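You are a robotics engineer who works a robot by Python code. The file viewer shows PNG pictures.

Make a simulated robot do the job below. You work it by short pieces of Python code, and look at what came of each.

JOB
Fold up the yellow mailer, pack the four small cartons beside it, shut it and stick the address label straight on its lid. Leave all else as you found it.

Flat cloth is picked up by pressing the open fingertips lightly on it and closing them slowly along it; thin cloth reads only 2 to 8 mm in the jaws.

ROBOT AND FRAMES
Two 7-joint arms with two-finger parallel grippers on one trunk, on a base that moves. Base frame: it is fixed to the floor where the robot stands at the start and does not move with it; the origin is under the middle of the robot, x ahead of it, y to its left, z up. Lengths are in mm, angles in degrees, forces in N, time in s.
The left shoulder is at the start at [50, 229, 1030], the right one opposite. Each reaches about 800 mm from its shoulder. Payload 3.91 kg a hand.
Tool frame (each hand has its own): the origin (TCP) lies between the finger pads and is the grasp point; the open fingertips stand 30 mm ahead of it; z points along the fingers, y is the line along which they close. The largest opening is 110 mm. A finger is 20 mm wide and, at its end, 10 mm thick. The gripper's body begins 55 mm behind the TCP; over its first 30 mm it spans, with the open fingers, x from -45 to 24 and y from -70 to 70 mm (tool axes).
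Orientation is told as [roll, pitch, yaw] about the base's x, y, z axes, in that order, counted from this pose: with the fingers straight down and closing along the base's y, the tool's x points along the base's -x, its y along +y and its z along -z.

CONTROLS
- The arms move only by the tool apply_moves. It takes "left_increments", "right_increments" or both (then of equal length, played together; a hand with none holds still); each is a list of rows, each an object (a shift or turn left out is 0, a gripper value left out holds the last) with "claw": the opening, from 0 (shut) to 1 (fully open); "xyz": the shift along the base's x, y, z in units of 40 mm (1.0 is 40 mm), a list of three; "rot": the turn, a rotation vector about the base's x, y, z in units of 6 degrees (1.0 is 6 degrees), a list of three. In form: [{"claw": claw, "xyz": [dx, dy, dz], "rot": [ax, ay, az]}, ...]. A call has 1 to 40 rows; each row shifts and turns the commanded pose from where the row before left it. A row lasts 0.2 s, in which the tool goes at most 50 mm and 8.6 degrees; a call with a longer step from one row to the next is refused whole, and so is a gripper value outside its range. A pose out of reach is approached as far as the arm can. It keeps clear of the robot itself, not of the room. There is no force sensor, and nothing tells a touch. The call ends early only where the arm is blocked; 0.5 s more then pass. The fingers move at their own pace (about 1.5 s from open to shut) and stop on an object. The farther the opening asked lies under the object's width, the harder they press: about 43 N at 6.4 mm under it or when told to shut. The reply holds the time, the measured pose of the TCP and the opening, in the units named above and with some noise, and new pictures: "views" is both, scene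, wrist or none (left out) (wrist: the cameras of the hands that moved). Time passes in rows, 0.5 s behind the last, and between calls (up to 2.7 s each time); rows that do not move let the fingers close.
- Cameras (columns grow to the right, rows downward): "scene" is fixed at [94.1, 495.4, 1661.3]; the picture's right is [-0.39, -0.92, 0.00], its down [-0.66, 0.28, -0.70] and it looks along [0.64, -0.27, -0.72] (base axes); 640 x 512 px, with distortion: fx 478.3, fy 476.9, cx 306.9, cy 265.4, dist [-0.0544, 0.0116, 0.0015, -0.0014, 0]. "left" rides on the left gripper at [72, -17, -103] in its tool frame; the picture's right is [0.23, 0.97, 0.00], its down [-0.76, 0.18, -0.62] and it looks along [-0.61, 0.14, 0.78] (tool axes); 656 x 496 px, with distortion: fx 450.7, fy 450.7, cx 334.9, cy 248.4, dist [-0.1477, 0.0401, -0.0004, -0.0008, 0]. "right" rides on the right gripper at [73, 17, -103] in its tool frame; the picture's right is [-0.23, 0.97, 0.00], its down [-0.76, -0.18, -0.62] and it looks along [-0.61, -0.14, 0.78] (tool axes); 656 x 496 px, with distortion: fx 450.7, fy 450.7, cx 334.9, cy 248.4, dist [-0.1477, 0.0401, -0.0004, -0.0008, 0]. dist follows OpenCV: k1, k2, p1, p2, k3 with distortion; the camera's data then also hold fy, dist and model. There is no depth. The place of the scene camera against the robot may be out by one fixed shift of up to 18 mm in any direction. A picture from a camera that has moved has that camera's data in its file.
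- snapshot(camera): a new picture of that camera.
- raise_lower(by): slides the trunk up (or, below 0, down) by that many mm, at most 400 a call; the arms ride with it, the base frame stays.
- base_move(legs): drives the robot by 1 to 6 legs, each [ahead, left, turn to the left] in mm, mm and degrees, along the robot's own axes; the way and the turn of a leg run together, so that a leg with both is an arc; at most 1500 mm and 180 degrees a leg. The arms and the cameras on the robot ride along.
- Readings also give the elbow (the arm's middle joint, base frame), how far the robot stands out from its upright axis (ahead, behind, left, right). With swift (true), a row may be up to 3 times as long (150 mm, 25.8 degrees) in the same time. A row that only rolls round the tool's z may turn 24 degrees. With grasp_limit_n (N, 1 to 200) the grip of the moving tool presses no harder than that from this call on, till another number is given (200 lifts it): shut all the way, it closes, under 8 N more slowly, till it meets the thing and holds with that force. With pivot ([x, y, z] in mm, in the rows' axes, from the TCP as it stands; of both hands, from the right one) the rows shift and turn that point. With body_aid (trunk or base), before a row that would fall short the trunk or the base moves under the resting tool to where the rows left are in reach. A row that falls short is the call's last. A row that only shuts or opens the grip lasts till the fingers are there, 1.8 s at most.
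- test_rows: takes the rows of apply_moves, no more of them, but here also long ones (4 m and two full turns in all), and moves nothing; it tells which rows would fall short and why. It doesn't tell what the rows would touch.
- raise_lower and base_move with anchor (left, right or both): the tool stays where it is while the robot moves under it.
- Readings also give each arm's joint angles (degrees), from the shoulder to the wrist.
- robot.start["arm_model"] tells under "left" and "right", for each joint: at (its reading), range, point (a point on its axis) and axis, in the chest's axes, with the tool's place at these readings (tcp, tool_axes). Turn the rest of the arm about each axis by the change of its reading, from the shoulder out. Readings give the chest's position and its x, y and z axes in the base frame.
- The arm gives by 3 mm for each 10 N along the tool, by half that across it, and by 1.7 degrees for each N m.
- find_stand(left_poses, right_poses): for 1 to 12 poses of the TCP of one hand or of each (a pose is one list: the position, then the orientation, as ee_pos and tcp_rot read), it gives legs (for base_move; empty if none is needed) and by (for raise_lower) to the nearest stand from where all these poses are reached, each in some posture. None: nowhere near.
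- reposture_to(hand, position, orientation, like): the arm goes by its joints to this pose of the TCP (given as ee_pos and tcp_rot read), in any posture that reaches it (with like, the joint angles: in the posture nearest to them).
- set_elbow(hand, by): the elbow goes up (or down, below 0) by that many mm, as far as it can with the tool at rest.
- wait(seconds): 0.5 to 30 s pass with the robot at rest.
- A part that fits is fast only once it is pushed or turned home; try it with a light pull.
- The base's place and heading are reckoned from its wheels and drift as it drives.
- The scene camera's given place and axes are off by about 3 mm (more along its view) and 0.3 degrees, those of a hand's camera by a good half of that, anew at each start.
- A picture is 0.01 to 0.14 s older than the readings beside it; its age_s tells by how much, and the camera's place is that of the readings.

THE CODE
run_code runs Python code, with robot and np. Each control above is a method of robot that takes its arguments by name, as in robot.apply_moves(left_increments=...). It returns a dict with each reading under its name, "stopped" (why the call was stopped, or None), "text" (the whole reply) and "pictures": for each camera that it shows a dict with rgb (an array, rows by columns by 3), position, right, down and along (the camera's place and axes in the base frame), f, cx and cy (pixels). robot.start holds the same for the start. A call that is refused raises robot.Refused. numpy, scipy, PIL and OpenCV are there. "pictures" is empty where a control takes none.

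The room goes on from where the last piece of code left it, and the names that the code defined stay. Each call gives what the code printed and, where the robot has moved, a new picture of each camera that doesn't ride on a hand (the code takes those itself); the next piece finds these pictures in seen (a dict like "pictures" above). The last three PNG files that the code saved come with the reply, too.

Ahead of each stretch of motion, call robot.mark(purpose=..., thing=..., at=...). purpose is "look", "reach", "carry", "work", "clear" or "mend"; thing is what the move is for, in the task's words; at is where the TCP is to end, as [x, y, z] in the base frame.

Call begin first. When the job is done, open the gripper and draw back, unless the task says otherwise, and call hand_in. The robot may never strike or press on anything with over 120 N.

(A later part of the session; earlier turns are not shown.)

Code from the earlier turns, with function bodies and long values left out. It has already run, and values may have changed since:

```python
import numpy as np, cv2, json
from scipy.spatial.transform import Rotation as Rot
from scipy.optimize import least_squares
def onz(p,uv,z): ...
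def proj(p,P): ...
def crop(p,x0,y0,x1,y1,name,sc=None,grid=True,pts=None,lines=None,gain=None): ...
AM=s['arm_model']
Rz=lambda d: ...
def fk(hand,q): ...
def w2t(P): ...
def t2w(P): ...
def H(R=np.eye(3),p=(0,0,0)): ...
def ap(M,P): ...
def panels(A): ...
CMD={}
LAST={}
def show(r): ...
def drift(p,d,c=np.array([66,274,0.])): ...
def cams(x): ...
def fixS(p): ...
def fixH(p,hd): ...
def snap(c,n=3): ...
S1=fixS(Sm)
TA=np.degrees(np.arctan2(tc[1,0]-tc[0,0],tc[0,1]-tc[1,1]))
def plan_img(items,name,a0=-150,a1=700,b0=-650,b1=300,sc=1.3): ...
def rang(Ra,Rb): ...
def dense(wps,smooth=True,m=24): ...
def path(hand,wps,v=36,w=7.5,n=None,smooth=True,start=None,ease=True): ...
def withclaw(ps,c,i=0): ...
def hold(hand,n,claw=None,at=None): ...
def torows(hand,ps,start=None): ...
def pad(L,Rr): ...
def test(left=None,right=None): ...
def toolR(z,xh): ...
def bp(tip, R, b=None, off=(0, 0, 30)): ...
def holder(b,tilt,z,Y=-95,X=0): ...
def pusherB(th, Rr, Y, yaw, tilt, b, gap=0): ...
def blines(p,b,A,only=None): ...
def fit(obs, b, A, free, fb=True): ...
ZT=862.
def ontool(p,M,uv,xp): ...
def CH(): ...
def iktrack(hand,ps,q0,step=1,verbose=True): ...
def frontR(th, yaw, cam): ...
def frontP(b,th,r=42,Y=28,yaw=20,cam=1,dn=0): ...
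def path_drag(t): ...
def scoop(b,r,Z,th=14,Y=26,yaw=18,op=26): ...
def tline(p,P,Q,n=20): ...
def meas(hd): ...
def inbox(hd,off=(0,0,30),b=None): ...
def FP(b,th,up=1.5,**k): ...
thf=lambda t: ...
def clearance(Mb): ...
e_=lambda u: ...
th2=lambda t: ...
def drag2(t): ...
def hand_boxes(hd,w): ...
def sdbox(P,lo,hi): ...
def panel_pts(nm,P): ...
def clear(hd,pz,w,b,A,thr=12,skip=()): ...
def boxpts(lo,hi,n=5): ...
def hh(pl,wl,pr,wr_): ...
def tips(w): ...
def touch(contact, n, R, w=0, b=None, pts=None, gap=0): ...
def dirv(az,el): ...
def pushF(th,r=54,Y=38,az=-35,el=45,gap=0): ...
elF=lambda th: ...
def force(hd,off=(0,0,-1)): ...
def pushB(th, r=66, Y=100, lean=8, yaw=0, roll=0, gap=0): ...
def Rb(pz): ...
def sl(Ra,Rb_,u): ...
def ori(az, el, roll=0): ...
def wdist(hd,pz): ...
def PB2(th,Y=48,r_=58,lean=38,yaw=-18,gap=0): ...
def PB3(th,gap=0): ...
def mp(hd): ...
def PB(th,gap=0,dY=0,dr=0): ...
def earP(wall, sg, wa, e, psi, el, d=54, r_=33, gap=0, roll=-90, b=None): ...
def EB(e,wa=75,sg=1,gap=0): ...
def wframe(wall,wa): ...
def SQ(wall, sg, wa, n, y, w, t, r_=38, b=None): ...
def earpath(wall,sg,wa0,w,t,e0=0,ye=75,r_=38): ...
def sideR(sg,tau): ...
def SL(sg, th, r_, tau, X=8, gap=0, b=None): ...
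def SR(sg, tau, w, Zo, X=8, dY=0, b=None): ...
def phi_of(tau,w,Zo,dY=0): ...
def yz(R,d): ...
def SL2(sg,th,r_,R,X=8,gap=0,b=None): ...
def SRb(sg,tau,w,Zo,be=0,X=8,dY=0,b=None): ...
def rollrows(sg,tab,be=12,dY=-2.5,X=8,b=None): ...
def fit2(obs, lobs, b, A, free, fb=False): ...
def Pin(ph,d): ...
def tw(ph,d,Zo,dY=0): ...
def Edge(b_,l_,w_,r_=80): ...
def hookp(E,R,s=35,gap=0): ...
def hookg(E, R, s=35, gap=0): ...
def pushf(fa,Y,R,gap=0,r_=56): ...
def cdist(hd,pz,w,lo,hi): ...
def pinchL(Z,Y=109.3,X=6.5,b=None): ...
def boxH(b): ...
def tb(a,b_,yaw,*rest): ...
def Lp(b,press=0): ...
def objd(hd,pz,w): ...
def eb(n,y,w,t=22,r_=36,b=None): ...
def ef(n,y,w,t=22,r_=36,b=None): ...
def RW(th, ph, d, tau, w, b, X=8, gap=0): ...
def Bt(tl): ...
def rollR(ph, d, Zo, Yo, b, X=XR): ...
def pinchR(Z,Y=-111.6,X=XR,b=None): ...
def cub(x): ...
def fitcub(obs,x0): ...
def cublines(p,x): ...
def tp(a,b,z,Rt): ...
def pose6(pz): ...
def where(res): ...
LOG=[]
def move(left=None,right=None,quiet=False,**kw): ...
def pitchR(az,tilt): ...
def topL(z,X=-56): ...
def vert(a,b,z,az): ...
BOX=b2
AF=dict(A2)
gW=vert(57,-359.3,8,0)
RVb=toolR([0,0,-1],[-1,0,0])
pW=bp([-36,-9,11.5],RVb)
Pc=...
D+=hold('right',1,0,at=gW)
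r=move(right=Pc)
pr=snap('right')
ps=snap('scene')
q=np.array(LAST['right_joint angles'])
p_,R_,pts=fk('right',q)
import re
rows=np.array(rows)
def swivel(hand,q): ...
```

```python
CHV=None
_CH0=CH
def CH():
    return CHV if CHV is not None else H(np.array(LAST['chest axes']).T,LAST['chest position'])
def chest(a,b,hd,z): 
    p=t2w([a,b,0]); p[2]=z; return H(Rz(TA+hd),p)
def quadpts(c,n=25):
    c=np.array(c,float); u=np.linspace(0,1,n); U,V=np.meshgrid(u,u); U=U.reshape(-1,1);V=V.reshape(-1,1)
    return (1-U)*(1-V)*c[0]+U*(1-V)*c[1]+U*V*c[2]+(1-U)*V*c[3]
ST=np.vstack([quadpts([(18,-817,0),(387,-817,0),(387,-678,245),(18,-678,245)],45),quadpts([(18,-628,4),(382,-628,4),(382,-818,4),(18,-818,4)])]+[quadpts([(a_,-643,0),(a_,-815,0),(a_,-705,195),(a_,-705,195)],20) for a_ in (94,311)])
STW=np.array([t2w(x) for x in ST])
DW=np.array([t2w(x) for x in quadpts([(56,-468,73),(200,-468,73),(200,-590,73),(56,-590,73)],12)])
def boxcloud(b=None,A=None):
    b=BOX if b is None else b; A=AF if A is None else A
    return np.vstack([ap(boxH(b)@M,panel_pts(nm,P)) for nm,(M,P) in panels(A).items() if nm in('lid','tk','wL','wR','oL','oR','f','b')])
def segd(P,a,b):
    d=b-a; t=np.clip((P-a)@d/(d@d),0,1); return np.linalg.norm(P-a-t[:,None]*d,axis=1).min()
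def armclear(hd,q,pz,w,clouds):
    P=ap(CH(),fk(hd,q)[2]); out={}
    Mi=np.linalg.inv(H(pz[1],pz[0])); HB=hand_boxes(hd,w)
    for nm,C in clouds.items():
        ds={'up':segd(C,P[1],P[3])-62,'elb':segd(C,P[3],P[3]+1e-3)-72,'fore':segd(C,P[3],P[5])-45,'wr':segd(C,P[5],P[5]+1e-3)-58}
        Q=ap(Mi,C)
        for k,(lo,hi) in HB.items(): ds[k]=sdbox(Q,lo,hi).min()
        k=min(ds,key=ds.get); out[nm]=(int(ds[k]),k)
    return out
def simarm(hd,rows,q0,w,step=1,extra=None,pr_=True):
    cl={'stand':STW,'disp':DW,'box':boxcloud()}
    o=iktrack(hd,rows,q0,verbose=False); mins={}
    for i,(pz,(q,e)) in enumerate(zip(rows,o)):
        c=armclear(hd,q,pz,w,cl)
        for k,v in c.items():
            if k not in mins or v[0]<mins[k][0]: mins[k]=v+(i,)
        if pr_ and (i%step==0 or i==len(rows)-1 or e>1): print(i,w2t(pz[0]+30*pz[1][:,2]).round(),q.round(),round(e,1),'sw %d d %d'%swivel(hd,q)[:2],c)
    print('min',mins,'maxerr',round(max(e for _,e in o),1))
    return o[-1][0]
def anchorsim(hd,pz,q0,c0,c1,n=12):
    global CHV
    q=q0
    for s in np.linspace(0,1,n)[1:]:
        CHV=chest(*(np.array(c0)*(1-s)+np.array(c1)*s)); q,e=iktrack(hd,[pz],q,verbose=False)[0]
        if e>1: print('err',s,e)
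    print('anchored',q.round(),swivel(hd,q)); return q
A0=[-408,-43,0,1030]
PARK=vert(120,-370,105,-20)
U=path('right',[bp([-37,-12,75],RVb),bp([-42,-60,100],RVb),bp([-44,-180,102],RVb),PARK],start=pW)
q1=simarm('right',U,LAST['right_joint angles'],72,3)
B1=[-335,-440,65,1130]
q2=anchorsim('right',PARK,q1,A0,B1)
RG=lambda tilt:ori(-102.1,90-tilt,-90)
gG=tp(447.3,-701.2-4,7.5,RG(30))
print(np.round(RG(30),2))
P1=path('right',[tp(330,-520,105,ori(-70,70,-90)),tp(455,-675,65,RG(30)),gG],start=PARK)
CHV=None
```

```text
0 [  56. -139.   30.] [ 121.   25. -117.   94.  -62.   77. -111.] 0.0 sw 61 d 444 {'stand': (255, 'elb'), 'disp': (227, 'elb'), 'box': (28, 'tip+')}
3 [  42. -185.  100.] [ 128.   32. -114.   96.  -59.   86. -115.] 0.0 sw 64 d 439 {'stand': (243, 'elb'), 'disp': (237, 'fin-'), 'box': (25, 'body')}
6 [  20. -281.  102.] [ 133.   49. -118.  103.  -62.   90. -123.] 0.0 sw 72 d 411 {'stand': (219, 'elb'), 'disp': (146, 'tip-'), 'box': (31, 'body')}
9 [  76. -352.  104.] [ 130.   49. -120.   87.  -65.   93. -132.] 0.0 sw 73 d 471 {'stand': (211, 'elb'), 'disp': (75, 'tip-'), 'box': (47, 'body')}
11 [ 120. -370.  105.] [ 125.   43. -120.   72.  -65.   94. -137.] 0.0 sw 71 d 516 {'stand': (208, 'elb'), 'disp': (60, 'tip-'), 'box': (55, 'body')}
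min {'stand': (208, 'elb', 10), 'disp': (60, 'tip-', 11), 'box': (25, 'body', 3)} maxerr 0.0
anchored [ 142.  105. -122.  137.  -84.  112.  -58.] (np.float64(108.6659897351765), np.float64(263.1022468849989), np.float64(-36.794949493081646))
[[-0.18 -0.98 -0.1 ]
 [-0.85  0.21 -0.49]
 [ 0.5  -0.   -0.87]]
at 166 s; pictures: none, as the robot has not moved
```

```python
def ride(pz,c0,c1):
    M=chest(*c1)@np.linalg.inv(chest(*c0)); return [ap(M,pz[0]),M[:3,:3]@pz[1]]
def tiltR(az,t): return pitchR(az,t)      # fingers lean toward az, camera on the lower (near) side
print(np.round(tiltR(0,27),2))
CHV=None
TG=27
gG=tp(447.3-0.4,-701.2-2,7.5,tiltR(-102.1,TG))
for B1 in ([-335,-440,65,1130],):
    PARK=vert(-50,-520,70,-75)
    CHV=None
    U=path('right',[bp([-37,-12,75],RVb),bp([-42,-60,100],RVb),bp([-52,-190,100],Rz(-15)@RVb),PARK],start=pW)
    q1=simarm('right',U,LAST['right_joint angles'],72,4)
    A1=[-408,-43,0,B1[3]]
    P0=ride(PARK,A0,A1)
    for s in np.linspace(0,1,6):
        c=np.array(A1)*(1-s)+np.array(B1)*s; CHV=chest(*c); pz=ride(P0,A1,c)
        print(s,w2t(pz[0]).round(),armclear('right',q1,pz,72,{'stand':STW,'disp':DW,'box':boxcloud()}))
    P1=path('right',[tp(420,-570,110,tiltR(-85,22)),tp(454,-672,62,tiltR(-102.1,TG)),gG],start=pz)
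    q2=simarm('right',P1,q1,90,2)
    pG=bp([46,-16,11],tiltR(0,TG))
    P2=path('right',[tp(452,-680,62,tiltR(-100,TG)),tp(400,-560,112,tiltR(-90,TG)),tp(150,-400,125,tiltR(-40,TG)),bp([-40,-200,118],tiltR(-8,TG)),bp([-35,-100,112],tiltR(0,TG)),bp([-5,-22,100],tiltR(0,TG)),bp([22,-16,62],tiltR(0,TG)),pG],start=gG)
    q3=simarm('right',P2,q2,69,2)
CHV=None
```

```text
[[-0.89  0.    0.45]
 [ 0.    1.    0.  ]
 [-0.45  0.   -0.89]]
0 [  55. -139.   31.] [ 121.   25. -117.   94.  -62.   77. -111.] 0.0 sw 61 d 444 {'stand': (255, 'elb'), 'disp': (228, 'elb'), 'box': (28, 'tip+')}
4 [  31. -226.  100.] [ 131.   39. -116.  100.  -60.   87. -113.] 0.0 sw 67 d 423 {'stand': (229, 'elb'), 'disp': (198, 'tip-'), 'box': (29, 'body')}
8 [  -3. -360.   98.] [ 139.   61. -123.  106.  -66.   95. -106.] 0.0 sw 79 d 398 {'stand': (231, 'fore'), 'disp': (103, 'tip-'), 'box': (80, 'tip+')}
12 [ -38. -480.   80.] [ 146.   80. -128.  104.  -77.  105.  -93.] 0.0 sw 94 d 408 {'stand': (154, 'wr'), 'disp': (48, 'tip+'), 'box': (197, 'cam')}
14 [ -50. -520.   70.] [ 147.   85. -128.  101.  -82.  108.  -89.] 0.0 sw 99 d 417 {'stand': (119, 'wr'), 'disp': (58, 'tip+'), 'box': (218, 'cam')}
min {'stand': (119, 'wr', 14), 'disp': (48, 'tip+', 12), 'box': (25, 'body', 6)} maxerr 0.0
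0.0 [ -50. -520.  200.] {'stand': (125, 'body'), 'disp': (113, 'tip+'), 'box': (241, 'cam')}
0.2 [  63. -507.  200.] {'stand': (104, 'body'), 'disp': (97, 'tip+'), 'box': (190, 'cam')}
0.4 [ 152. -474.  200.] {'stand': (33, 'elb'), 'disp': (97, 'tip-'), 'box': (141, 'cam')}
0.6000000000000001 [ 214. -427.  200.] {'stand': (-11, 'elb'), 'disp': (97, 'tip-'), 'box': (96, 'cam')}
0.8 [ 247. -372.  200.] {'stand': (1, 'elb'), 'disp': (114, 'tip-'), 'box': (59, 'cam')}
1.0 [ 249. -317.  200.] {'stand': (28, 'elb'), 'disp': (147, 'up'), 'box': (31, 'cam')}
0 [ 259. -327.  170.] [ 148.   87. -127.  101.  -84.  110.  -87.] 0.0 sw 101 d 417 {'stand': (19, 'elb'), 'disp': (137, 'tip-'), 'box': (29, 'cam')}
2 [ 297. -366.  165.] [ 46.  92. -26.  98. -91. 113. -82.] 0.8 sw 102 d 431 {'stand': (3, 'elb'), 'disp': (126, 'tip-'), 'box': (52, 'cam')}
4 [ 331. -410.  156.] [ 44.  98. -31.  93. -92. 109. -77.] 0.0 sw 95 d 447 {'stand': (2, 'elb'), 'disp': (123, 'tip-'), 'box': (102, 'cam')}
6 [ 362. -459.  144.] [ 42. 102. -37.  88. -93. 105. -71.] 0.0 sw 88 d 466 {'stand': (10, 'elb'), 'disp': (131, 'tip-'), 'box': (149, 'cam')}
8 [ 391. -511.  129.] [ 41. 105. -42.  81. -94. 101. -66.] 0.0 sw 82 d 489 {'stand': (15, 'elb'), 'disp': (145, 'tip-'), 'box': (208, 'cam')}
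10 [ 418. -565.  112.] [ 39. 104. -47.  72. -96.  98. -61.] 0.0 sw 78 d 518 {'stand': (14, 'elb'), 'disp': (163, 'up'), 'box': (265, 'up')}
12 [ 445. -625.   90.] [ 37. 100. -47.  55. -99.  97. -64.] 0.0 sw 77 d 559 {'stand': (4, 'elb'), 'disp': (153, 'up'), 'box': (261, 'up')}
14 [ 452. -680.   52.] [ 34.  95. -51.  40. -99.  93. -66.] 0.0 sw 72 d 587 {'stand': (0, 'elb'), 'disp': (140, 'elb'), 'box': (255, 'up')}
16 [ 447. -703.    7.] [ 30.  95. -63.  39. -87.  83. -67.] 0.0 sw 57 d 588 {'stand': (-3, 'elb'), 'disp': (135, 'elb'), 'box': (255, 'up')}
min {'stand': (-3, 'elb', 16), 'disp': (123, 'tip-', 3), 'box': (29, 'cam', 0)} maxerr 0.8
0 [ 449. -698.   26.] [ 31.  96. -59.  40. -90.  86. -67.] 0.0 sw 61 d 586 {'stand': (-2, 'elb'), 'disp': (142, 'up'), 'box': (257, 'up')}
2 [ 450. -656.   80.] [ 32.  98. -47.  48. -99.  96. -65.] 0.0 sw 73 d 572 {'stand': (4, 'elb'), 'disp': (151, 'up'), 'box': (259, 'up')}
4 [ 425. -595.  104.] [ 34. 102. -44.  64. -99. 101. -57.] 0.0 sw 76 d 537 {'stand': (12, 'elb'), 'disp': (158, 'up'), 'box': (262, 'up')}
6 [ 381. -543.  114.] [ 36. 106. -45.  83. -96. 102. -49.] 0.0 sw 75 d 483 {'stand': (24, 'elb'), 'disp': (141, 'tip-'), 'box': (218, 'wrist')}
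8 [ 326. -503.  119.] [ 39. 111. -46. 102. -94. 101. -46.] 0.0 sw 74 d 414 {'stand': (37, 'elb'), 'disp': (90, 'tip-'), 'box': (141, 'cam')}
10 [ 267. -467.  123.] [ 40. 112. -43. 118. -93. 102. -42.] 0.0 sw 75 d 348 {'stand': (40, 'elb'), 'disp': (50, 'tip-'), 'box': (68, 'cam')}
12 [ 207. -433.  124.] [ 40. 108. -37. 131. -92. 107. -37.] 0.0 sw 80 d 288 {'stand': (27, 'elb'), 'disp': (48, 'tip-'), 'box': (38, 'cam')}
14 [ 146. -398.  125.] [ 17. 100.  -7. 141. -89. 113. -29.] 0.0 sw 84 d 241 {'stand': (26, 'elb'), 'disp': (63, 'tip-'), 'box': (55, 'cam')}
15 [ 115. -382.  124.] [ -8. 111.  15. 142. -82. 103. -25.] 9.6 sw 72 d 236 {'stand': (94, 'elb'), 'disp': (71, 'tip-'), 'box': (47, 'body')}
16 [  83. -366.  123.] [-26. 116.  34. 142. -77. 102. -21.] 19.3 sw 70 d 236 {'stand': (121, 'up'), 'disp': (80, 'tip-'), 'box': (52, 'body')}
17 [  51. -351.  121.] [-42. 121.  52. 142. -74. 103. -15.] 24.9 sw 70 d 236 {'stand': (138, 'up'), 'disp': (91, 'tip-'), 'box': (59, 'body')}
18 [  23. -332.  119.] [-53. 128.  65. 142. -73. 104. -11.] 25.2 sw 71 d 236 {'stand': (152, 'up'), 'disp': (111, 'tip-'), 'box': (62, 'tip+')}
19 [  22. -301.  116.] [-58. 130.  68. 142. -79. 104. -13.] 9.8 sw 72 d 236 {'stand': (154, 'up'), 'disp': (135, 'tip-'), 'box': (44, 'tip+')}
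20 [  30. -266.  114.] [-59. 131.  68. 138. -83. 102. -18.] 0.0 sw 72 d 253 {'stand': (156, 'up'), 'disp': (165, 'tip-'), 'box': (41, 'tip+')}
22 [  54. -199.  109.] [-62. 136.  66. 125. -89. 100. -30.] 0.0 sw 71 d 317 {'stand': (160, 'up'), 'disp': (177, 'up'), 'box': (35, 'tip-')}
24 [  95. -154.   87.] [-64. 138.  61. 113. -94.  94. -39.] 0.0 sw 68 d 369 {'stand': (161, 'up'), 'disp': (176, 'up'), 'box': (37, 'body')}
26 [ 130. -158.   26.] [-64. 138.  48. 111. -98.  81. -40.] 0.0 sw 60 d 379 {'stand': (161, 'up'), 'disp': (175, 'up'), 'box': (25, 'tip+')}
27 [ 135. -159.   11.] [-64. 139.  44. 110. -99.  78. -39.] 0.0 sw 57 d 382 {'stand': (161, 'up'), 'disp': (176, 'up'), 'box': (13, 'cam')}
min {'stand': (-2, 'elb', 0), 'disp': (45, 'tip-', 11), 'box': (13, 'cam', 27)} maxerr 25.2
at 166 s; pictures: none, as the robot has not moved
```

```python
print('S1 same camera:',np.round(S1['position']),np.round(ps['position']))
for nm,uv,zs in [('grip near',(483,108),(950,1050,1150)),('grip root',(483,85),(950,1050,1150)),('far grip',(452,27),(950,1050,1150)),('fender',(520,160),(500,700)),('wheel front',(564,238),(150,250)),('wheel bot',(535,283),(0,60)),('bench corner',(622,166),(450,750,900)),('bench leg',(632,198),(0,300,600)),('leg RR',(508,283),(300,600))]:
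    print(nm,[w2t(onz(ps,uv,z)).round().tolist() for z in zs])
g=[]
for a_ in (-700,-500,-300,-100):
    for b_ in (-700,-900,-1100,-1300,-1500):
        g.append(proj(ps,t2w([a_,b_,-862]))[0])
crop(S1,380,0,640,512,'s.png',3,pts=g)
```

```text
S1 same camera: [  87.  497. 1650.] [  87.  497. 1650.]
grip near [[[339.0, -1137.0, 88.0]], [[245.0, -952.0, 188.0]], [[151.0, -766.0, 288.0]]]
grip root [[[430.0, -1275.0, 88.0]], [[324.0, -1070.0, 188.0]], [[217.0, -864.0, 288.0]]]
far grip [[[823.0, -1641.0, 88.0]], [[660.0, -1384.0, 188.0]], [[498.0, -1126.0, 288.0]]]
fender [[[385.0, -1693.0, -362.0]], [[263.0, -1371.0, -162.0]]]
wheel front [[[106.0, -1829.0, -712.0]], [[78.0, -1696.0, -612.0]]]
wheel bot [[[85.0, -1625.0, -862.0]], [[70.0, -1560.0, -802.0]]]
bench corner [[[82.0, -2099.0, -412.0]], [[-18.0, -1534.0, -112.0]], [[-68.0, -1251.0, 38.0]]]
bench leg [[[51.0, -2660.0, -862.0]], [[-16.0, -2147.0, -562.0]], [[-83.0, -1634.0, -262.0]]]
leg RR [[[82.0, -1220.0, -562.0]], [[-7.0, -913.0, -262.0]]]
at 166 s; pictures: s.png
```

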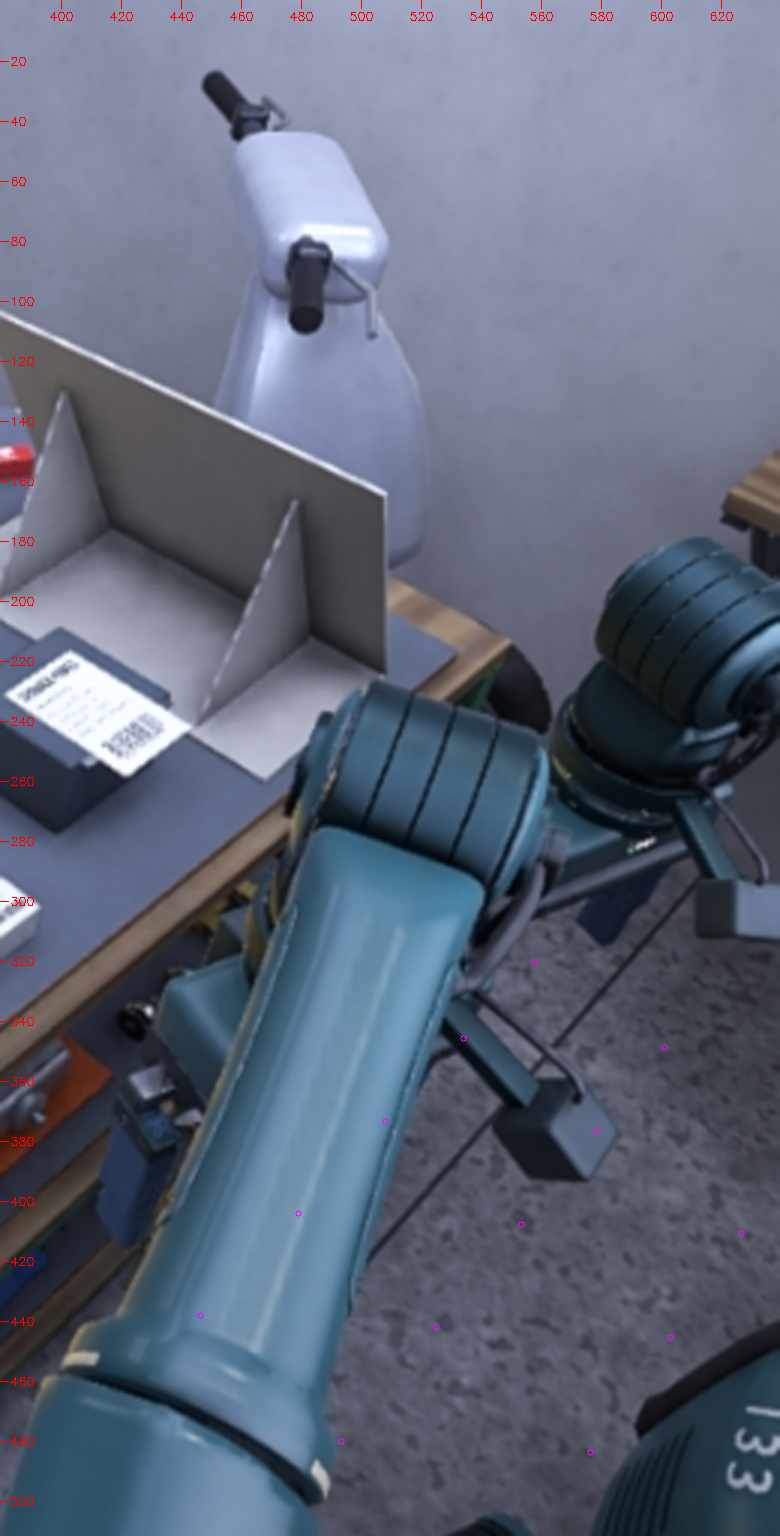

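```python
A0=[-408,-43,0,1030]
def cl_all(): return {'stand':STW,'disp':DW,'box':boxcloud()}
gG=tp(447.3-0.4,-701.2-2,7.5,tiltR(-102.1,TG))
pG=bp([46,-16,11],tiltR(0,TG))
print('--- option R')
B1=[-335,-440,65,1200]; A1=[-408,-43,0,1200]
CHV=None
PARK=tp(-20,-480,125,tiltR(-95,10))
U=path('right',[bp([-37,-12,75],RVb),bp([-42,-60,100],RVb),bp([-52,-190,110],Rz(-15)@RVb),PARK],start=pW)
q1=simarm('right',U,LAST['right_joint angles'],72,40)
pz=ride(PARK,A0,B1); CHV=chest(*B1); print(w2t(pz[0]))
P1=path('right',[tp(400,-520,170,tiltR(-75,22)),tp(454,-672,62,tiltR(-102.1,TG)),gG],start=pz)
q2=simarm('right',P1,q1,90,3)
P2=path('right',[tp(452,-680,62,tiltR(-100,TG)),tp(380,-540,170,tiltR(-85,20)),tp(190,-370,235,tiltR(-40,10)),bp([0,-130,232],tiltR(-8,12)),bp([-10,-40,190],tiltR(0,20)),bp([-2,-18,105],tiltR(0,TG)),bp([22,-16,62],tiltR(0,TG)),pG],start=gG)
q3=simarm('right',P2,q2,69,3)
print('--- option L')
BL=[-335,-650,-60,1200]
CHV=None
PK=tp(-408+190,-43+480,120,tiltR(-10,15))
U=path('left',[PK])
q1=simarm('left',U,LAST['left_joint angles'],72,40)
pz=ride(PK,A0,BL); CHV=chest(*BL); print(w2t(pz[0]))
P1=path('left',[tp(400,-570,170,tiltR(-90,22)),tp(454,-672,62,tiltR(-102.1,TG)),gG],start=pz)
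q2=simarm('left',P1,q1,90,3)
CHV=None
```

```text
--- option R
0 [  56. -139.   31.] [ 121.   25. -117.   94.  -62.   77. -111.] 0.0 sw 61 d 444 {'stand': (255, 'elb'), 'disp': (228, 'elb'), 'box': (28, 'tip+')}
17 [ -20. -480.  125.] [ 149.   69. -131.  100.  -78.  107.  -61.] 0.0 sw 86 d 422 {'stand': (165, 'body'), 'disp': (58, 'tip+'), 'box': (142, 'cam')}
min {'stand': (165, 'body', 17), 'disp': (57, 'tip+', 14), 'box': (25, 'body', 6)} maxerr 0.0
[ 220.52 -270.43  324.54]
0 [ 238. -287.  290.] [ 151.   72. -132.  101.  -80.  109.  -60.] 0.0 sw 88 d 419 {'stand': (145, 'up'), 'disp': (239, 'up'), 'box': (76, 'tip+')}
3 [ 301. -363.  256.] [ 161.   82. -145.   97.  -92.  113.  -61.] 9.5 sw 95 d 435 {'stand': (93, 'elb'), 'disp': (203, 'tip-'), 'box': (88, 'cam')}
4 [ 321. -389.  243.] [ 160.   84. -145.   93.  -97.  113.  -62.] 19.4 sw 96 d 449 {'stand': (79, 'elb'), 'disp': (189, 'tip-'), 'box': (98, 'cam')}
5 [ 339. -416.  229.] [ 159.   87. -145.   89. -102.  113.  -63.] 26.0 sw 97 d 463 {'stand': (67, 'elb'), 'disp': (179, 'tip-'), 'box': (117, 'cam')}
6 [ 356. -442.  215.] [ 158.   89. -145.   85. -106.  113.  -64.] 29.4 sw 99 d 478 {'stand': (54, 'elb'), 'disp': (173, 'tip-'), 'box': (142, 'cam')}
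9 [ 402. -524.  168.] [  87.   99.  -82.   81. -110.  107.  -61.] 0.0 sw 94 d 491 {'stand': (30, 'elb'), 'disp': (171, 'tip-'), 'box': (225, 'cam')}
12 [ 441. -605.  119.] [  83.   97.  -89.   60. -108.   97.  -63.] 0.0 sw 84 d 547 {'stand': (31, 'elb'), 'disp': (190, 'tip-'), 'box': (283, 'up')}
15 [ 453. -680.   51.] [  72.   89. -101.   35.  -91.   83.  -65.] 0.0 sw 61 d 593 {'stand': (39, 'elb'), 'disp': (181, 'elb'), 'box': (269, 'up')}
17 [ 447. -703.    7.] [  59.   85. -107.   29.  -74.   74.  -69.] 0.0 sw 43 d 600 {'stand': (11, 'tip-'), 'disp': (165, 'elb'), 'box': (259, 'up')}
min {'stand': (11, 'tip-', 17), 'disp': (165, 'elb', 17), 'box': (76, 'tip+', 0)} maxerr 29.4
0 [ 449. -697.   26.] [  64.   88. -104.   33.  -82.   77.  -67.] 0.0 sw 51 d 596 {'stand': (30, 'tip-'), 'disp': (175, 'elb'), 'box': (266, 'up')}
3 [ 442. -637.  108.] [  75.   97.  -86.   55. -104.   94.  -63.] 0.0 sw 79 d 559 {'stand': (34, 'elb'), 'disp': (203, 'fin-'), 'box': (284, 'up')}
6 [ 394. -559.  160.] [  79.  102.  -77.   78. -105.  105.  -54.] 0.0 sw 90 d 497 {'stand': (35, 'elb'), 'disp': (170, 'tip-'), 'box': (263, 'cam')}
9 [ 329. -487.  199.] [  83.  104.  -72.   98. -100.  112.  -53.] 0.0 sw 96 d 428 {'stand': (34, 'elb'), 'disp': (148, 'tip-'), 'box': (158, 'cam')}
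12 [ 251. -422.  227.] [ 71. 103. -54. 114. -89. 113. -50.] 0.0 sw 96 d 364 {'stand': (49, 'elb'), 'disp': (154, 'tip-'), 'box': (79, 'cam')}
15 [ 171. -354.  235.] [ 32.  94. -10. 126. -81. 113. -44.] 0.1 sw 97 d 314 {'stand': (63, 'elb'), 'disp': (178, 'tip-'), 'box': (55, 'fin+')}
18 [  88. -290.  233.] [-11. 124.  24. 131. -66.  85. -43.] 0.0 sw 63 d 289 {'stand': (165, 'up'), 'disp': (209, 'tip-'), 'box': (38, 'tip+')}
21 [  71. -196.  208.] [-32. 143.  35. 120. -68.  74. -45.] 0.0 sw 47 d 338 {'stand': (180, 'up'), 'disp': (248, 'up'), 'box': (37, 'tip-')}
24 [  86. -155.  119.] [-58. 145.  46. 114. -90.  80. -35.] 0.0 sw 55 d 366 {'stand': (180, 'up'), 'disp': (247, 'up'), 'box': (46, 'body')}
26 [ 114. -156.   57.] [-64. 145.  40. 111. -98.  72. -34.] 4.0 sw 52 d 379 {'stand': (180, 'up'), 'disp': (244, 'up'), 'box': (32, 'body')}
27 [ 129. -158.   25.] [ -64.  145.   34.  110. -100.   65.  -34.] 13.7 sw 47 d 382 {'stand': (180, 'up'), 'disp': (243, 'up'), 'box': (25, 'tip+')}
28 [ 135. -159.   11.] [ -64.  145.   31.  110. -101.   61.  -33.] 19.2 sw 45 d 384 {'stand': (180, 'up'), 'disp': (243, 'up'), 'box': (13, 'cam')}
min {'stand': (30, 'tip-', 0), 'disp': (147, 'tip-', 10), 'box': (13, 'cam', 28)} maxerr 19.2
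--- option L
0 [-80. 216. 125.] [ 138.   64. -108.  123.  -60.  100. -131.] 0.0 sw -85 d 328 {'stand': (807, 'body'), 'disp': (641, 'body'), 'box': (219, 'tip-')}
7 [-210.  424.  120.] [ 103.  118.  -59.  128.  -68.  113. -170.] 19.3 sw -119 d 301 {'stand': (852, 'up'), 'disp': (720, 'up'), 'box': (391, 'up')}
8 [-218.  437.  120.] [ 104.  119.  -59.  128.  -69.  113. -170.] 29.9 sw -119 d 303 {'stand': (852, 'up'), 'disp': (720, 'up'), 'box': (391, 'up')}
min {'stand': (807, 'body', 0), 'disp': (641, 'body', 0), 'box': (219, 'tip-', 0)} maxerr 29.9
[ 173.04 -567.25  318.98]
0 [ 193. -569.  285.] [ 105.  119.  -62.  126.  -72.  113. -170.] 44.8 sw -119 d 311 {'stand': (92, 'tip-'), 'disp': (197, 'up'), 'box': (68, 'elb')}
1 [ 225. -560.  274.] [ 108.  117.  -67.  123.  -77.  113. -170.] 68.1 sw -119 d 325 {'stand': (97, 'tip-'), 'disp': (191, 'up'), 'box': (63, 'elb')}
2 [ 257. -554.  262.] [ 113.  116.  -73.  120.  -81.  113. -170.] 90.8 sw -120 d 340 {'stand': (102, 'tip-'), 'disp': (183, 'up'), 'box': (60, 'elb')}
3 [ 288. -552.  247.] [ 118.  114.  -80.  117.  -86.  113. -170.] 113.0 sw -120 d 354 {'stand': (105, 'tip-'), 'disp': (174, 'tip-'), 'box': (58, 'elb')}
4 [ 319. -552.  231.] [  18.  145.  -66.  125. -101.    9. -170.] 125.6 sw -30 d 319 {'stand': (107, 'tip-'), 'disp': (166, 'tip-'), 'box': (201, 'cam')}
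6 [ 375. -562.  192.] [ -17.  139.  -64.   79. -157.  -62. -110.] 0.0 sw 0 d 495 {'stand': (109, 'body'), 'disp': (165, 'tip-'), 'box': (230, 'cam')}
9 [ 437. -609.  126.] [ -38.  123.  -43.   54. -158.  -68. -111.] 0.0 sw -3 d 561 {'stand': (71, 'body'), 'disp': (189, 'tip-'), 'box': (273, 'elb')}
12 [ 453. -679.   51.] [ -64.  119.  -13.   43. -162.  -65. -111.] 7.8 sw -10 d 582 {'stand': (46, 'tip-'), 'disp': (206, 'fin-'), 'box': (264, 'elb')}
13 [ 449. -696.   21.] [ -64.  119.  -11.   49. -162.  -57. -112.] 17.9 sw -11 d 570 {'stand': (19, 'tip-'), 'disp': (204, 'car-'), 'box': (267, 'elb')}
14 [ 447. -703.    8.] [ -64.  119.  -11.   52. -162.  -53. -113.] 23.1 sw -12 d 565 {'stand': (11, 'tip-'), 'disp': (203, 'car-'), 'box': (268, 'elb')}
min {'stand': (11, 'tip-', 14), 'disp': (164, 'tip-', 5), 'box': (58, 'elb', 3)} maxerr 125.6
at 166 s; pictures: none, as the robot has not moved
```

```python
def iksw(hand,pz,sw,q0):
    Ci=np.linalg.inv(CH()); p=ap(Ci,pz[0]); R=Ci[:3,:3]@pz[1]
    def f(q):
        pp,RR,_=fk(hand,q); s=swivel(hand,q)[0]
        return np.r_[pp-p,200*Rot.from_matrix(RR@R.T).as_rotvec(),(s-sw+180)%360-180]
    r=least_squares(f,np.array(q0,float),max_nfev=80); q=(r.x+180)%360-180
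    return q,np.linalg.norm(r.fun)
def variants(q):
    out=[]
    wrap=lambda q:(np.array(q)+180)%360-180
    for a in (0,1):
        for b in (0,1):
            v=np.array(q,float)
            if a: v[0]+=180; v[1]=180-v[1]; v[2]+=180
            if b: v[4]+=180; v[5]=-v[5]; v[6]+=180
            out.append(wrap(v))
    return out
def feas(hand,pz,sws=range(0,101,20),w=80,q0=(120,50,-120,80,-70,80,-90),cl=True):
    rg=np.array(AM[hand]['range']); sg=1 if hand=='right' else -1
    for sw in sws:
        q,e=iksw(hand,pz,sg*sw,q0)
        if e>1: print('  sw',sw,'no',round(e)); continue
        q0=q; s=''
        for v in variants(q):
            m=np.minimum(v-rg[:,0],rg[:,1]-v).min()
            if m>-8 and np.linalg.norm(fk(hand,v)[0]-fk(hand,q)[0])<3: s+=' %s m%d'%(v.round().astype(int).tolist(),m)
        c=armclear(hand,q,pz,w,{'stand':STW[STW[:,2]>ZT+30]}) if cl else ''
        print('  sw',sw,'d',int(swivel(hand,q)[1]),s,c)
for B in ([-335,-470,60,1180],[-335,-500,55,1150]):
    CHV=chest(*B); print(B,w2t(ap(CHV,[50,-229,0])).round())
    for nm,pz in [('green',gG),('above',tp(452,-675,70,tiltR(-102,TG))),('mid',tp(380,-540,170,tiltR(-85,20))),('high',tp(270,-420,200,tiltR(-60,20)))]:
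        print(nm); feas('right',pz,range(0,81,20))
CHV=None
```

```text
[-335, -470, 60, 1180] [-112. -541.  318.]
green
  sw 0 d 594  {'stand': (36, 'fore')}
  sw 20 d 594  {'stand': (29, 'fore')}
  sw 40 d 594  [99, 77, -150, 35, -70, 76, -63] m-2 [99, 77, -150, 35, 110, -76, 117] m-2 {'stand': (17, 'elb')}
  sw 60 d 594  [75, 81, -107, 35, -89, 82, -62] m32 [75, 81, -107, 35, 91, -82, 118] m32 {'stand': (-6, 'elb')}
  sw 80 d 594  [41, 80, -54, 35, -108, 88, -63] m26 [41, 80, -54, 35, 72, -88, 117] m26 {'stand': (-28, 'elb')}
above
  sw 0 d 587  [120, 60, 154, 39, -28, 71, -71] m-6 [120, 60, 154, 39, 152, -71, 109] m-6 [-60, 120, -26, 39, -28, 71, -71] m5 [-60, 120, -26, 39, 152, -71, 109] m5 {'stand': (49, 'body')}
  sw 20 d 587  [-55, 114, -12, 39, -49, 76, -65] m10 [-55, 114, -12, 39, 131, -76, 115] m10 {'stand': (49, 'body')}
  sw 40 d 587  [-55, 107, 6, 39, -68, 82, -62] m11 [-55, 107, 6, 39, 112, -82, 118] m11 {'stand': (49, 'body')}
  sw 60 d 587  [116, 79, -145, 39, -87, 88, -60] m1 [116, 79, -145, 39, 93, -88, 120] m1 [-64, 101, 35, 39, -87, 88, -60] m1 [-64, 101, 35, 39, 93, -88, 120] m1 {'stand': (27, 'elb')}
  sw 80 d 587  [79, 82, -90, 39, -106, 95, -61] m20 [79, 82, -90, 39, 74, -95, 119] m20 {'stand': (-1, 'elb')}
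mid
  sw 0 d 494  [149, 33, 138, 80, -23, 60, -74] m8 [149, 33, 138, 80, 157, -60, 106] m7 [-31, 147, -42, 80, -23, 60, -74] m0 [-31, 147, -42, 80, 157, -60, 106] m0 {'stand': (121, 'body')}
  sw 20 d 494  [158, 43, 148, 80, -44, 67, -62] m-1 [158, 43, 148, 80, 136, -67, 118] m-1 [-22, 137, -32, 80, -44, 67, -62] m9 [-22, 137, -32, 80, 136, -67, 118] m9 {'stand': (121, 'body')}
  sw 40 d 494  [-13, 126, -23, 80, -62, 77, -53] m21 [-13, 126, -23, 80, 118, -77, 127] m21 {'stand': (113, 'up')}
  sw 60 d 494  [-5, 114, -14, 80, -78, 90, -49] m25 [-5, 114, -14, 80, 102, -90, 131] m25 {'stand': (90, 'up')}
  sw 80 d 494  [2, 102, -5, 80, -93, 102, -48] m12 [2, 102, -5, 80, 87, -102, 132] m12 {'stand': (60, 'up')}
high
  sw 0 d 401  [158, 13, 151, 105, -26, 51, -75] m-4 [158, 13, 151, 105, 154, -51, 105] m-4 {'stand': (140, 'up')}
  sw 20 d 401  [-15, 153, -19, 105, -47, 61, -59] m-5 [-15, 153, -19, 105, 133, -61, 121] m-5 {'stand': (139, 'up')}
  sw 40 d 401  [-11, 137, -9, 105, -62, 74, -49] m9 [-11, 137, -9, 105, 118, -74, 131] m9 {'stand': (130, 'up')}
  sw 60 d 401  [-10, 122, 2, 105, -75, 89, -43] m25 [-10, 122, 2, 105, 105, -89, 137] m25 {'stand': (109, 'up')}
  sw 80 d 401  [-18, 106, 23, 105, -87, 105, -41] m9 [-18, 106, 23, 105, 93, -105, 139] m9 {'stand': (80, 'up')}
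[-335, -500, 55, 1150] [-119. -590.  288.]
green
  sw 0 d 592  [-73, 125, -14, 36, -28, 71, -68] m-7 [-73, 125, -14, 36, 152, -71, 112] m-7 {'stand': (29, 'fore')}
  sw 20 d 592  [-72, 119, 4, 36, -49, 75, -63] m-6 [-72, 119, 4, 36, 131, -75, 117] m-6 {'stand': (16, 'elb')}
  sw 40 d 592  [104, 67, -153, 36, -68, 80, -60] m-6 [104, 67, -153, 36, 112, -80, 120] m-6 {'stand': (-7, 'elb')}
  sw 60 d 592  [92, 72, -123, 36, -88, 87, -59] m23 [92, 72, -123, 36, 92, -87, 121] m23 {'stand': (-31, 'elb')}
  sw 80 d 592  [73, 73, -86, 36, -107, 93, -59] m22 [73, 73, -86, 36, 73, -93, 121] m22 {'stand': (-57, 'elb')}
above
  sw 0 d 591  [-64, 129, -20, 36, -27, 78, -69] m1 [-64, 129, -20, 36, 153, -78, 111] m1 {'stand': (49, 'body')}
  sw 20 d 591  [-62, 123, -3, 36, -47, 81, -64] m3 [-62, 123, -3, 36, 133, -81, 116] m3 {'stand': (43, 'up')}
  sw 40 d 591  [-64, 117, 17, 36, -66, 87, -60] m2 [-64, 117, 17, 36, 114, -87, 120] m2 {'stand': (28, 'elb')}
  sw 60 d 591  [109, 68, -137, 36, -85, 93, -59] m10 [109, 68, -137, 36, 95, -93, 121] m10 [-71, 112, 43, 36, -85, 93, -59] m-5 [-71, 112, 43, 36, 95, -93, 121] m-5 {'stand': (3, 'elb')}
  sw 80 d 591  [93, 71, -103, 36, -104, 99, -59] m16 [93, 71, -103, 36, 76, -99, 121] m16 {'stand': (-22, 'elb')}
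mid
  sw 0 d 515  [143, 27, 148, 73, -21, 68, -72] m-1 [143, 27, 148, 73, 159, -68, 108] m-1 [-37, 153, -32, 73, -21, 68, -72] m-5 [-37, 153, -32, 73, 159, -68, 108] m-5 {'stand': (97, 'up')}
  sw 20 d 515  [-31, 142, -18, 73, -41, 74, -61] m4 [-31, 142, -18, 73, 139, -74, 119] m4 {'stand': (87, 'up')}
  sw 40 d 515  [-28, 131, -4, 73, -59, 83, -53] m16 [-28, 131, -4, 73, 121, -83, 127] m16 {'stand': (71, 'up')}
  sw 60 d 515  [-29, 119, 13, 73, -75, 94, -48] m20 [-29, 119, 13, 73, 105, -94, 132] m20 {'stand': (50, 'up')}
  sw 80 d 515  [137, 71, -138, 73, -91, 106, -47] m8 [137, 71, -138, 73, 89, -106, 133] m8 [-43, 109, 42, 73, -91, 106, -47] m8 [-43, 109, 42, 73, 89, -106, 133] m8 {'stand': (26, 'up')}
high
  sw 0 d 439  {'stand': (105, 'up')}
  sw 20 d 439  {'stand': (102, 'up')}
  sw 40 d 439  [-23, 142, 8, 96, -58, 80, -50] m5 [-23, 142, 8, 96, 122, -80, 130] m5 {'stand': (89, 'up')}
  sw 60 d 439  [151, 52, -154, 96, -72, 94, -44] m-7 [151, 52, -154, 96, 108, -94, 136] m-7 [-29, 128, 26, 96, -72, 94, -44] m19 [-29, 128, 26, 96, 108, -94, 136] m19 {'stand': (69, 'up')}
  sw 80 d 439  [134, 64, -125, 96, -85, 108, -41] m6 [134, 64, -125, 96, 95, -108, 139] m6 [-46, 116, 55, 96, -85, 108, -41] m6 [-46, 116, 55, 96, 95, -108, 139] m6 {'stand': (43, 'up')}
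at 166 s; pictures: none, as the robot has not moved
```

```python
for uv in [(639,511),(639,400),(639,300),(560,511),(232,222),(527,285)]: print(uv,w2t(onz(ps,uv,0)).round())
def upR(az,t): return pitchR(az,t)@Rz(180)     # fingers lean toward az, camera on the upper side
print(np.round(upR(0,30),2))
TG=34; TRD=22; HZ=1200
CHV=None
PARK=tp(0,-300,122,tiltR(-55,15))
U=path('right',[bp([-37,-12,75],RVb),bp([-42,-50,108],RVb),bp([-52,-110,120],Rz(-15)@tiltR(0,6)),PARK],start=pW)
qR=simarm('right',U,LAST['right_joint angles'],72,40)
BL=[-335,-645,-60,HZ]; BR=[-335,-715,40,HZ]; A2=[-345,-120,0,HZ]; A3=[-345,-120,0,1030]
print('LEFT to green')
CHV=chest(*BL); pz=ride(CMD['left'],A0,BL); print(w2t(pz[0]), w2t(ride(PARK,A0,BL)[0]))
gG=tp(447.3-0.7,-701.2-3,7,upR(-102.1,TG))
P1=path('left',[tp(190,-660,292,upR(-200,8)),tp(340,-600,235,upR(-150,15)),tp(455,-625,130,upR(-108,30)),tp(455,-670,57,upR(-102.1,TG)),gG],start=pz)
qL=simarm('left',P1,LAST['left_joint angles'],90,3)
print('back')
CL=tp(200,-560,200,upR(-102,TG))
P2=path('left',[tp(453,-680,57,upR(-102,TG)),tp(400,-600,140,upR(-102,TG)),CL],start=gG)
qL2=simarm('left',P2,qL,69,3)
CHV=None
```

```text
(639, 511) [[-688. -973. -862.]]
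(639, 400) [[ -513. -1381.  -862.]]
(639, 300) [[ -298. -1899.  -862.]]
(560, 511) [[-507. -777. -862.]]
(232, 222) [[1379. -809. -862.]]
(527, 285) [[  103. -1584.  -862.]]
[[ 0.87  0.    0.5 ]
 [ 0.   -1.    0.  ]
 [ 0.5   0.   -0.87]]
0 [  55. -139.   30.] [ 121.   25. -117.   94.  -62.   77. -111.] 0.0 sw 61 d 444 {'stand': (255, 'elb'), 'disp': (228, 'elb'), 'box': (28, 'tip+')}
10 [  -0. -300.  122.] [ 145.   47. -126.  113.  -69.   90.  -71.] 0.0 sw 65 d 368 {'stand': (255, 'elb'), 'disp': (167, 'tip-'), 'box': (54, 'tip+')}
min {'stand': (241, 'elb', 5), 'disp': (167, 'tip-', 9), 'box': (28, 'tip+', 0)} maxerr 0.0
LEFT to green
[  44.44 -816.22  325.  ] [ -350.29 -1119.8    320.98]
0 [  56. -801.  295.] [ 138.   63. -109.  121.  -59.  101. -129.] 0.0 sw -85 d 334 {'stand': (102, 'tip+'), 'disp': (245, 'up'), 'box': (266, 'elb')}
3 [ 120. -723.  294.] [ 154.   80. -123.  120.  -61.  113. -121.] 0.0 sw -99 d 340 {'stand': (48, 'tip+'), 'disp': (231, 'up'), 'box': (173, 'elb')}
4 [ 142. -701.  294.] [ 168.   81. -139.  117.  -62.  113. -119.] 13.3 sw -98 d 352 {'stand': (47, 'tip+'), 'disp': (229, 'tip+'), 'box': (162, 'elb')}
5 [ 163. -681.  293.] [ 168.   81. -141.  113.  -64.  113. -117.] 33.5 sw -98 d 371 {'stand': (55, 'tip+'), 'disp': (223, 'tip+'), 'box': (161, 'elb')}
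6 [ 184. -665.  292.] [ 168.   81. -144.  107.  -66.  113. -116.] 49.2 sw -97 d 394 {'stand': (54, 'tip-'), 'disp': (219, 'tip+'), 'box': (163, 'elb')}
7 [ 204. -650.  291.] [ 168.   82. -145.  102.  -68.  113. -114.] 60.6 sw -99 d 414 {'stand': (47, 'tip-'), 'disp': (217, 'tip+'), 'box': (157, 'elb')}
8 [ 226. -637.  286.] [ 168.   84. -145.   97.  -71.  113. -113.] 68.5 sw -101 d 435 {'stand': (40, 'tip-'), 'disp': (215, 'tip+'), 'box': (149, 'elb')}
9 [ 249. -625.  279.] [ 166.   85. -145.   90.  -74.  113. -114.] 71.4 sw -102 d 460 {'stand': (32, 'tip-'), 'disp': (211, 'tip+'), 'box': (146, 'elb')}
10 [ 272. -615.  270.] [ 165.   86. -145.   83.  -76.  113. -114.] 68.6 sw -102 d 484 {'stand': (25, 'tip-'), 'disp': (206, 'tip+'), 'box': (144, 'elb')}
11 [ 294. -607.  260.] [ 164.   87. -145.   76.  -78.  113. -114.] 60.5 sw -103 d 505 {'stand': (23, 'tip-'), 'disp': (201, 'tip+'), 'box': (142, 'elb')}
12 [ 316. -601.  249.] [ 163.   87. -145.   70.  -79.  113. -113.] 48.0 sw -103 d 521 {'stand': (22, 'tip-'), 'disp': (197, 'tip+'), 'box': (140, 'elb')}
13 [ 336. -600.  237.] [ 163.   88. -145.   66.  -80.  113. -110.] 32.4 sw -104 d 532 {'stand': (25, 'tip-'), 'disp': (194, 'tip+'), 'box': (138, 'elb')}
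14 [ 356. -602.  225.] [ 165.   90. -145.   64.  -81.  113. -106.] 14.2 sw -106 d 539 {'stand': (27, 'fin-'), 'disp': (193, 'tip+'), 'box': (131, 'elb')}
15 [ 378. -606.  211.] [ 165.   91. -145.   60.  -81.  111. -103.] 0.0 sw -107 d 547 {'stand': (40, 'tip-'), 'disp': (194, 'tip+'), 'box': (126, 'elb')}
18 [ 440. -620.  158.] [ 126.   78. -143.   34.  -45.   92. -105.] 0.0 sw -70 d 595 {'stand': (80, 'cam'), 'disp': (206, 'tip+'), 'box': (186, 'elb')}
21 [ 457. -656.   77.] [  95.   73. -136.   27.  -18.   80. -104.] 0.0 sw -49 d 602 {'stand': (65, 'cam'), 'disp': (187, 'elb'), 'box': (204, 'elb')}
24 [ 447. -704.    7.] [  80.   67. -132.   27.   -7.   71. -106.] 0.0 sw -39 d 602 {'stand': (11, 'tip+'), 'disp': (155, 'elb'), 'box': (226, 'elb')}
min {'stand': (11, 'tip+', 24), 'disp': (155, 'elb', 24), 'box': (126, 'elb', 15)} maxerr 71.4
back
0 [ 449. -697.   24.] [  84.   69. -133.   29.  -10.   72. -104.] 0.0 sw -42 d 600 {'stand': (28, 'tip+'), 'disp': (166, 'elb'), 'box': (219, 'elb')}
3 [ 440. -639.  102.] [ 112.   85. -132.   43.  -39.   78.  -94.] 0.0 sw -70 d 582 {'stand': (57, 'cam'), 'disp': (196, 'elb'), 'box': (151, 'elb')}
6 [ 373. -591.  155.] [ 118.  107. -105.   71.  -68.   90.  -76.] 0.0 sw -103 d 520 {'stand': (94, 'cam'), 'disp': (151, 'tip+'), 'box': (63, 'elb')}
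9 [ 281. -568.  189.] [116. 123. -92.  96. -70.  97. -63.] 0.0 sw -113 d 438 {'stand': (104, 'tip-'), 'disp': (116, 'tip+'), 'box': (44, 'elb')}
12 [ 200. -560.  200.] [115. 135. -87. 114. -67. 100. -56.] 0.0 sw -117 d 365 {'stand': (107, 'tip-'), 'disp': (120, 'tip+'), 'box': (58, 'elb')}
min {'stand': (28, 'tip+', 0), 'disp': (116, 'tip+', 9), 'box': (44, 'elb', 9)} maxerr 0.0
at 166 s; pictures: none, as the robot has not moved
```

```python
for B in ([-335,-645,-60,1200],[-335,-690,-58,1180]):
    CHV=chest(*B); print(B,w2t(ap(CHV,[50,229,0])).round())
    for nm,pz in [('green',gG),('above',tp(455,-670,60,upR(-102,TG))),('mid',tp(400,-600,130,upR(-102,TG))),('near',tp(250,-570,150,upR(-102,TG)))]:
        print(nm); feas('left',pz,range(30,121,15),cl=False)
CHV=None
```

```text
[-335, -645, -60, 1200] [-112. -574.  338.]
green
  sw 30 d 602  [83, 65, -145, 27, 4, 71, -108] m2 
  sw 45 d 602  [77, 68, -125, 27, -12, 71, -104] m22 [77, 68, -125, 27, 168, -71, 76] m-3 
  sw 60 d 602  [69, 69, -102, 27, -28, 72, -101] m24 [69, 69, -102, 27, 152, -72, 79] m11 
  sw 75 d 602  [59, 69, -79, 27, -43, 74, -98] m24 [59, 69, -79, 27, 137, -74, 82] m24 
  sw 90 d 602  [50, 68, -56, 27, -58, 77, -96] m24 [50, 68, -56, 27, 122, -77, 84] m24 
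  sw 105 d 602  [44, 65, -36, 27, -73, 80, -94] m24 [44, 65, -36, 27, 107, -80, 86] m24 
  sw 120 d 602  [41, 62, -18, 27, -88, 84, -93] m24 [41, 62, -18, 27, 92, -84, 87] m24 
above
  sw 30 d 600  
  sw 45 d 600  [94, 72, -139, 29, -13, 76, -104] m7 [94, 72, -139, 29, 167, -76, 76] m-3 
  sw 60 d 600  [83, 75, -115, 29, -28, 77, -100] m27 [83, 75, -115, 29, 152, -77, 80] m11 
  sw 75 d 600  [69, 75, -86, 29, -43, 79, -97] m27 [69, 75, -86, 29, 137, -79, 83] m27 
  sw 90 d 600  [55, 74, -59, 29, -58, 82, -94] m27 [55, 74, -59, 29, 122, -82, 86] m27 
  sw 105 d 600  [46, 72, -35, 29, -73, 86, -93] m27 [46, 72, -35, 29, 107, -86, 87] m27 
  sw 120 d 600  [41, 68, -16, 29, -87, 90, -92] m25 [41, 68, -16, 29, 93, -90, 88] m25 
mid
  sw 30 d 546  [170, 67, 134, 61, 2, 69, -111] m0 [-10, 113, -46, 61, 2, 69, -111] m33 
  sw 45 d 546  [5, 108, -48, 61, -14, 70, -103] m38 [5, 108, -48, 61, 166, -70, 77] m-2 
  sw 60 d 546  [27, 104, -55, 61, -29, 72, -95] m42 [27, 104, -55, 61, 151, -72, 85] m13 
  sw 75 d 546  [60, 100, -75, 61, -44, 77, -89] m37 [60, 100, -75, 61, 136, -77, 91] m27 
  sw 90 d 546  [103, 100, -104, 61, -58, 83, -84] m31 [103, 100, -104, 61, 122, -83, 96] m31 
  sw 105 d 546  [-43, 77, 56, 61, -71, 90, -80] m23 [-43, 77, 56, 61, 109, -90, 100] m23 [137, 103, -124, 61, -71, 90, -80] m22 [137, 103, -124, 61, 109, -90, 100] m22 
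  sw 120 d 546  [-21, 72, 48, 61, -83, 97, -79] m17 [-21, 72, 48, 61, 97, -97, 101] m17 [159, 108, -132, 61, -83, 97, -79] m11 [159, 108, -132, 61, 97, -97, 101] m11 
near
  sw 30 d 406  [20, 135, -76, 104, 0, 52, -116] m11 
  sw 45 d 406  [37, 132, -78, 104, -18, 54, -101] m14 [37, 132, -78, 104, 162, -54, 79] m1 
  sw 60 d 406  [54, 130, -82, 104, -34, 59, -88] m16 [54, 130, -82, 104, 146, -59, 92] m16 
  sw 75 d 406  [72, 129, -86, 104, -47, 67, -78] m18 [72, 129, -86, 104, 133, -67, 102] m18 
  sw 90 d 406  [91, 129, -91, 104, -59, 77, -71] m18 [91, 129, -91, 104, 121, -77, 109] m18 
  sw 105 d 406  [109, 129, -96, 104, -69, 88, -65] m17 [109, 129, -96, 104, 111, -88, 115] m17 [-71, 51, 84, 104, -69, 88, -65] m-4 [-71, 51, 84, 104, 111, -88, 115] m-4 
  sw 120 d 406  [127, 131, -100, 104, -77, 99, -62] m15 [127, 131, -100, 104, 103, -99, 118] m15 [-53, 49, 80, 104, -77, 99, -62] m13 [-53, 49, 80, 104, 103, -99, 118] m13 
[-335, -690, -58, 1180] [-114. -611.  318.]
green
  sw 30 d 601  [89, 68, -150, 28, 3, 73, -110] m-3 
  sw 45 d 601  [83, 70, -130, 28, -13, 74, -106] m17 [83, 70, -130, 28, 167, -74, 74] m-3 
  sw 60 d 601  [73, 72, -106, 28, -28, 75, -102] m26 [73, 72, -106, 28, 152, -75, 78] m12 
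  sw 75 d 601  [61, 72, -80, 28, -44, 77, -99] m26 [61, 72, -80, 28, 136, -77, 81] m26 
  sw 90 d 601  [51, 71, -55, 28, -59, 80, -97] m26 [51, 71, -55, 28, 121, -80, 83] m26 
  sw 105 d 601  [44, 68, -34, 28, -73, 84, -95] m26 [44, 68, -34, 28, 107, -84, 85] m26 
  sw 120 d 601  [40, 65, -16, 28, -88, 87, -95] m26 [40, 65, -16, 28, 92, -87, 85] m26 
above
  sw 30 d 602  
  sw 45 d 602  [97, 73, -142, 27, -13, 81, -106] m4 [97, 73, -142, 27, 167, -81, 74] m-3 
  sw 60 d 602  [88, 75, -119, 27, -28, 82, -103] m24 [88, 75, -119, 27, 152, -82, 77] m11 
  sw 75 d 602  [75, 76, -91, 27, -43, 84, -100] m24 [75, 76, -91, 27, 137, -84, 80] m24 
  sw 90 d 602  [61, 75, -64, 27, -58, 87, -97] m24 [61, 75, -64, 27, 122, -87, 83] m24 
  sw 105 d 602  [51, 73, -39, 27, -72, 90, -96] m24 [51, 73, -39, 27, 108, -90, 84] m24 
  sw 120 d 602  [46, 70, -20, 27, -87, 93, -95] m21 [46, 70, -20, 27, 93, -93, 85] m21 
mid
  sw 30 d 555  [-8, 114, -48, 57, 1, 75, -113] m33 [172, 66, 132, 57, 1, 75, -113] m-1 
  sw 45 d 555  [6, 109, -48, 57, -14, 75, -105] m38 [6, 109, -48, 57, 166, -75, 75] m-2 
  sw 60 d 555  [25, 104, -53, 57, -29, 78, -98] m36 [25, 104, -53, 57, 151, -78, 82] m12 
  sw 75 d 555  [53, 101, -67, 57, -43, 82, -92] m32 [53, 101, -67, 57, 137, -82, 88] m26 
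  sw 90 d 555  [93, 100, -93, 57, -56, 88, -88] m27 [93, 100, -93, 57, 124, -88, 92] m27 
  sw 105 d 555  [131, 102, -117, 57, -69, 94, -84] m20 [131, 102, -117, 57, 111, -94, 96] m20 [-49, 78, 63, 57, -69, 94, -84] m16 [-49, 78, 63, 57, 111, -94, 96] m16 
  sw 120 d 555  [156, 105, -129, 57, -82, 101, -83] m13 [156, 105, -129, 57, 98, -101, 97] m13 [-24, 75, 51, 57, -82, 101, -83] m13 [-24, 75, 51, 57, 98, -101, 97] m13 
near
  sw 30 d 422  [22, 137, -77, 100, -1, 59, -118] m10 
  sw 45 d 422  [37, 134, -78, 100, -17, 61, -105] m12 [37, 134, -78, 100, 163, -61, 75] m0 
  sw 60 d 422  [53, 132, -80, 100, -32, 66, -93] m14 [53, 132, -80, 100, 148, -66, 87] m14 
  sw 75 d 422  [70, 131, -83, 100, -45, 73, -83] m16 [70, 131, -83, 100, 135, -73, 97] m16 
  sw 90 d 422  [88, 130, -87, 100, -56, 82, -75] m17 [88, 130, -87, 100, 124, -82, 105] m17 
  sw 105 d 422  [106, 129, -91, 100, -65, 92, -70] m17 [106, 129, -91, 100, 115, -92, 110] m17 
  sw 120 d 422  [124, 130, -95, 100, -74, 103, -66] m12 [124, 130, -95, 100, 106, -103, 114] m12 [-56, 50, 85, 100, -74, 103, -66] m9 [-56, 50, 85, 100, 106, -103, 114] m9
at 166 s; pictures: none, as the robot has not moved
```

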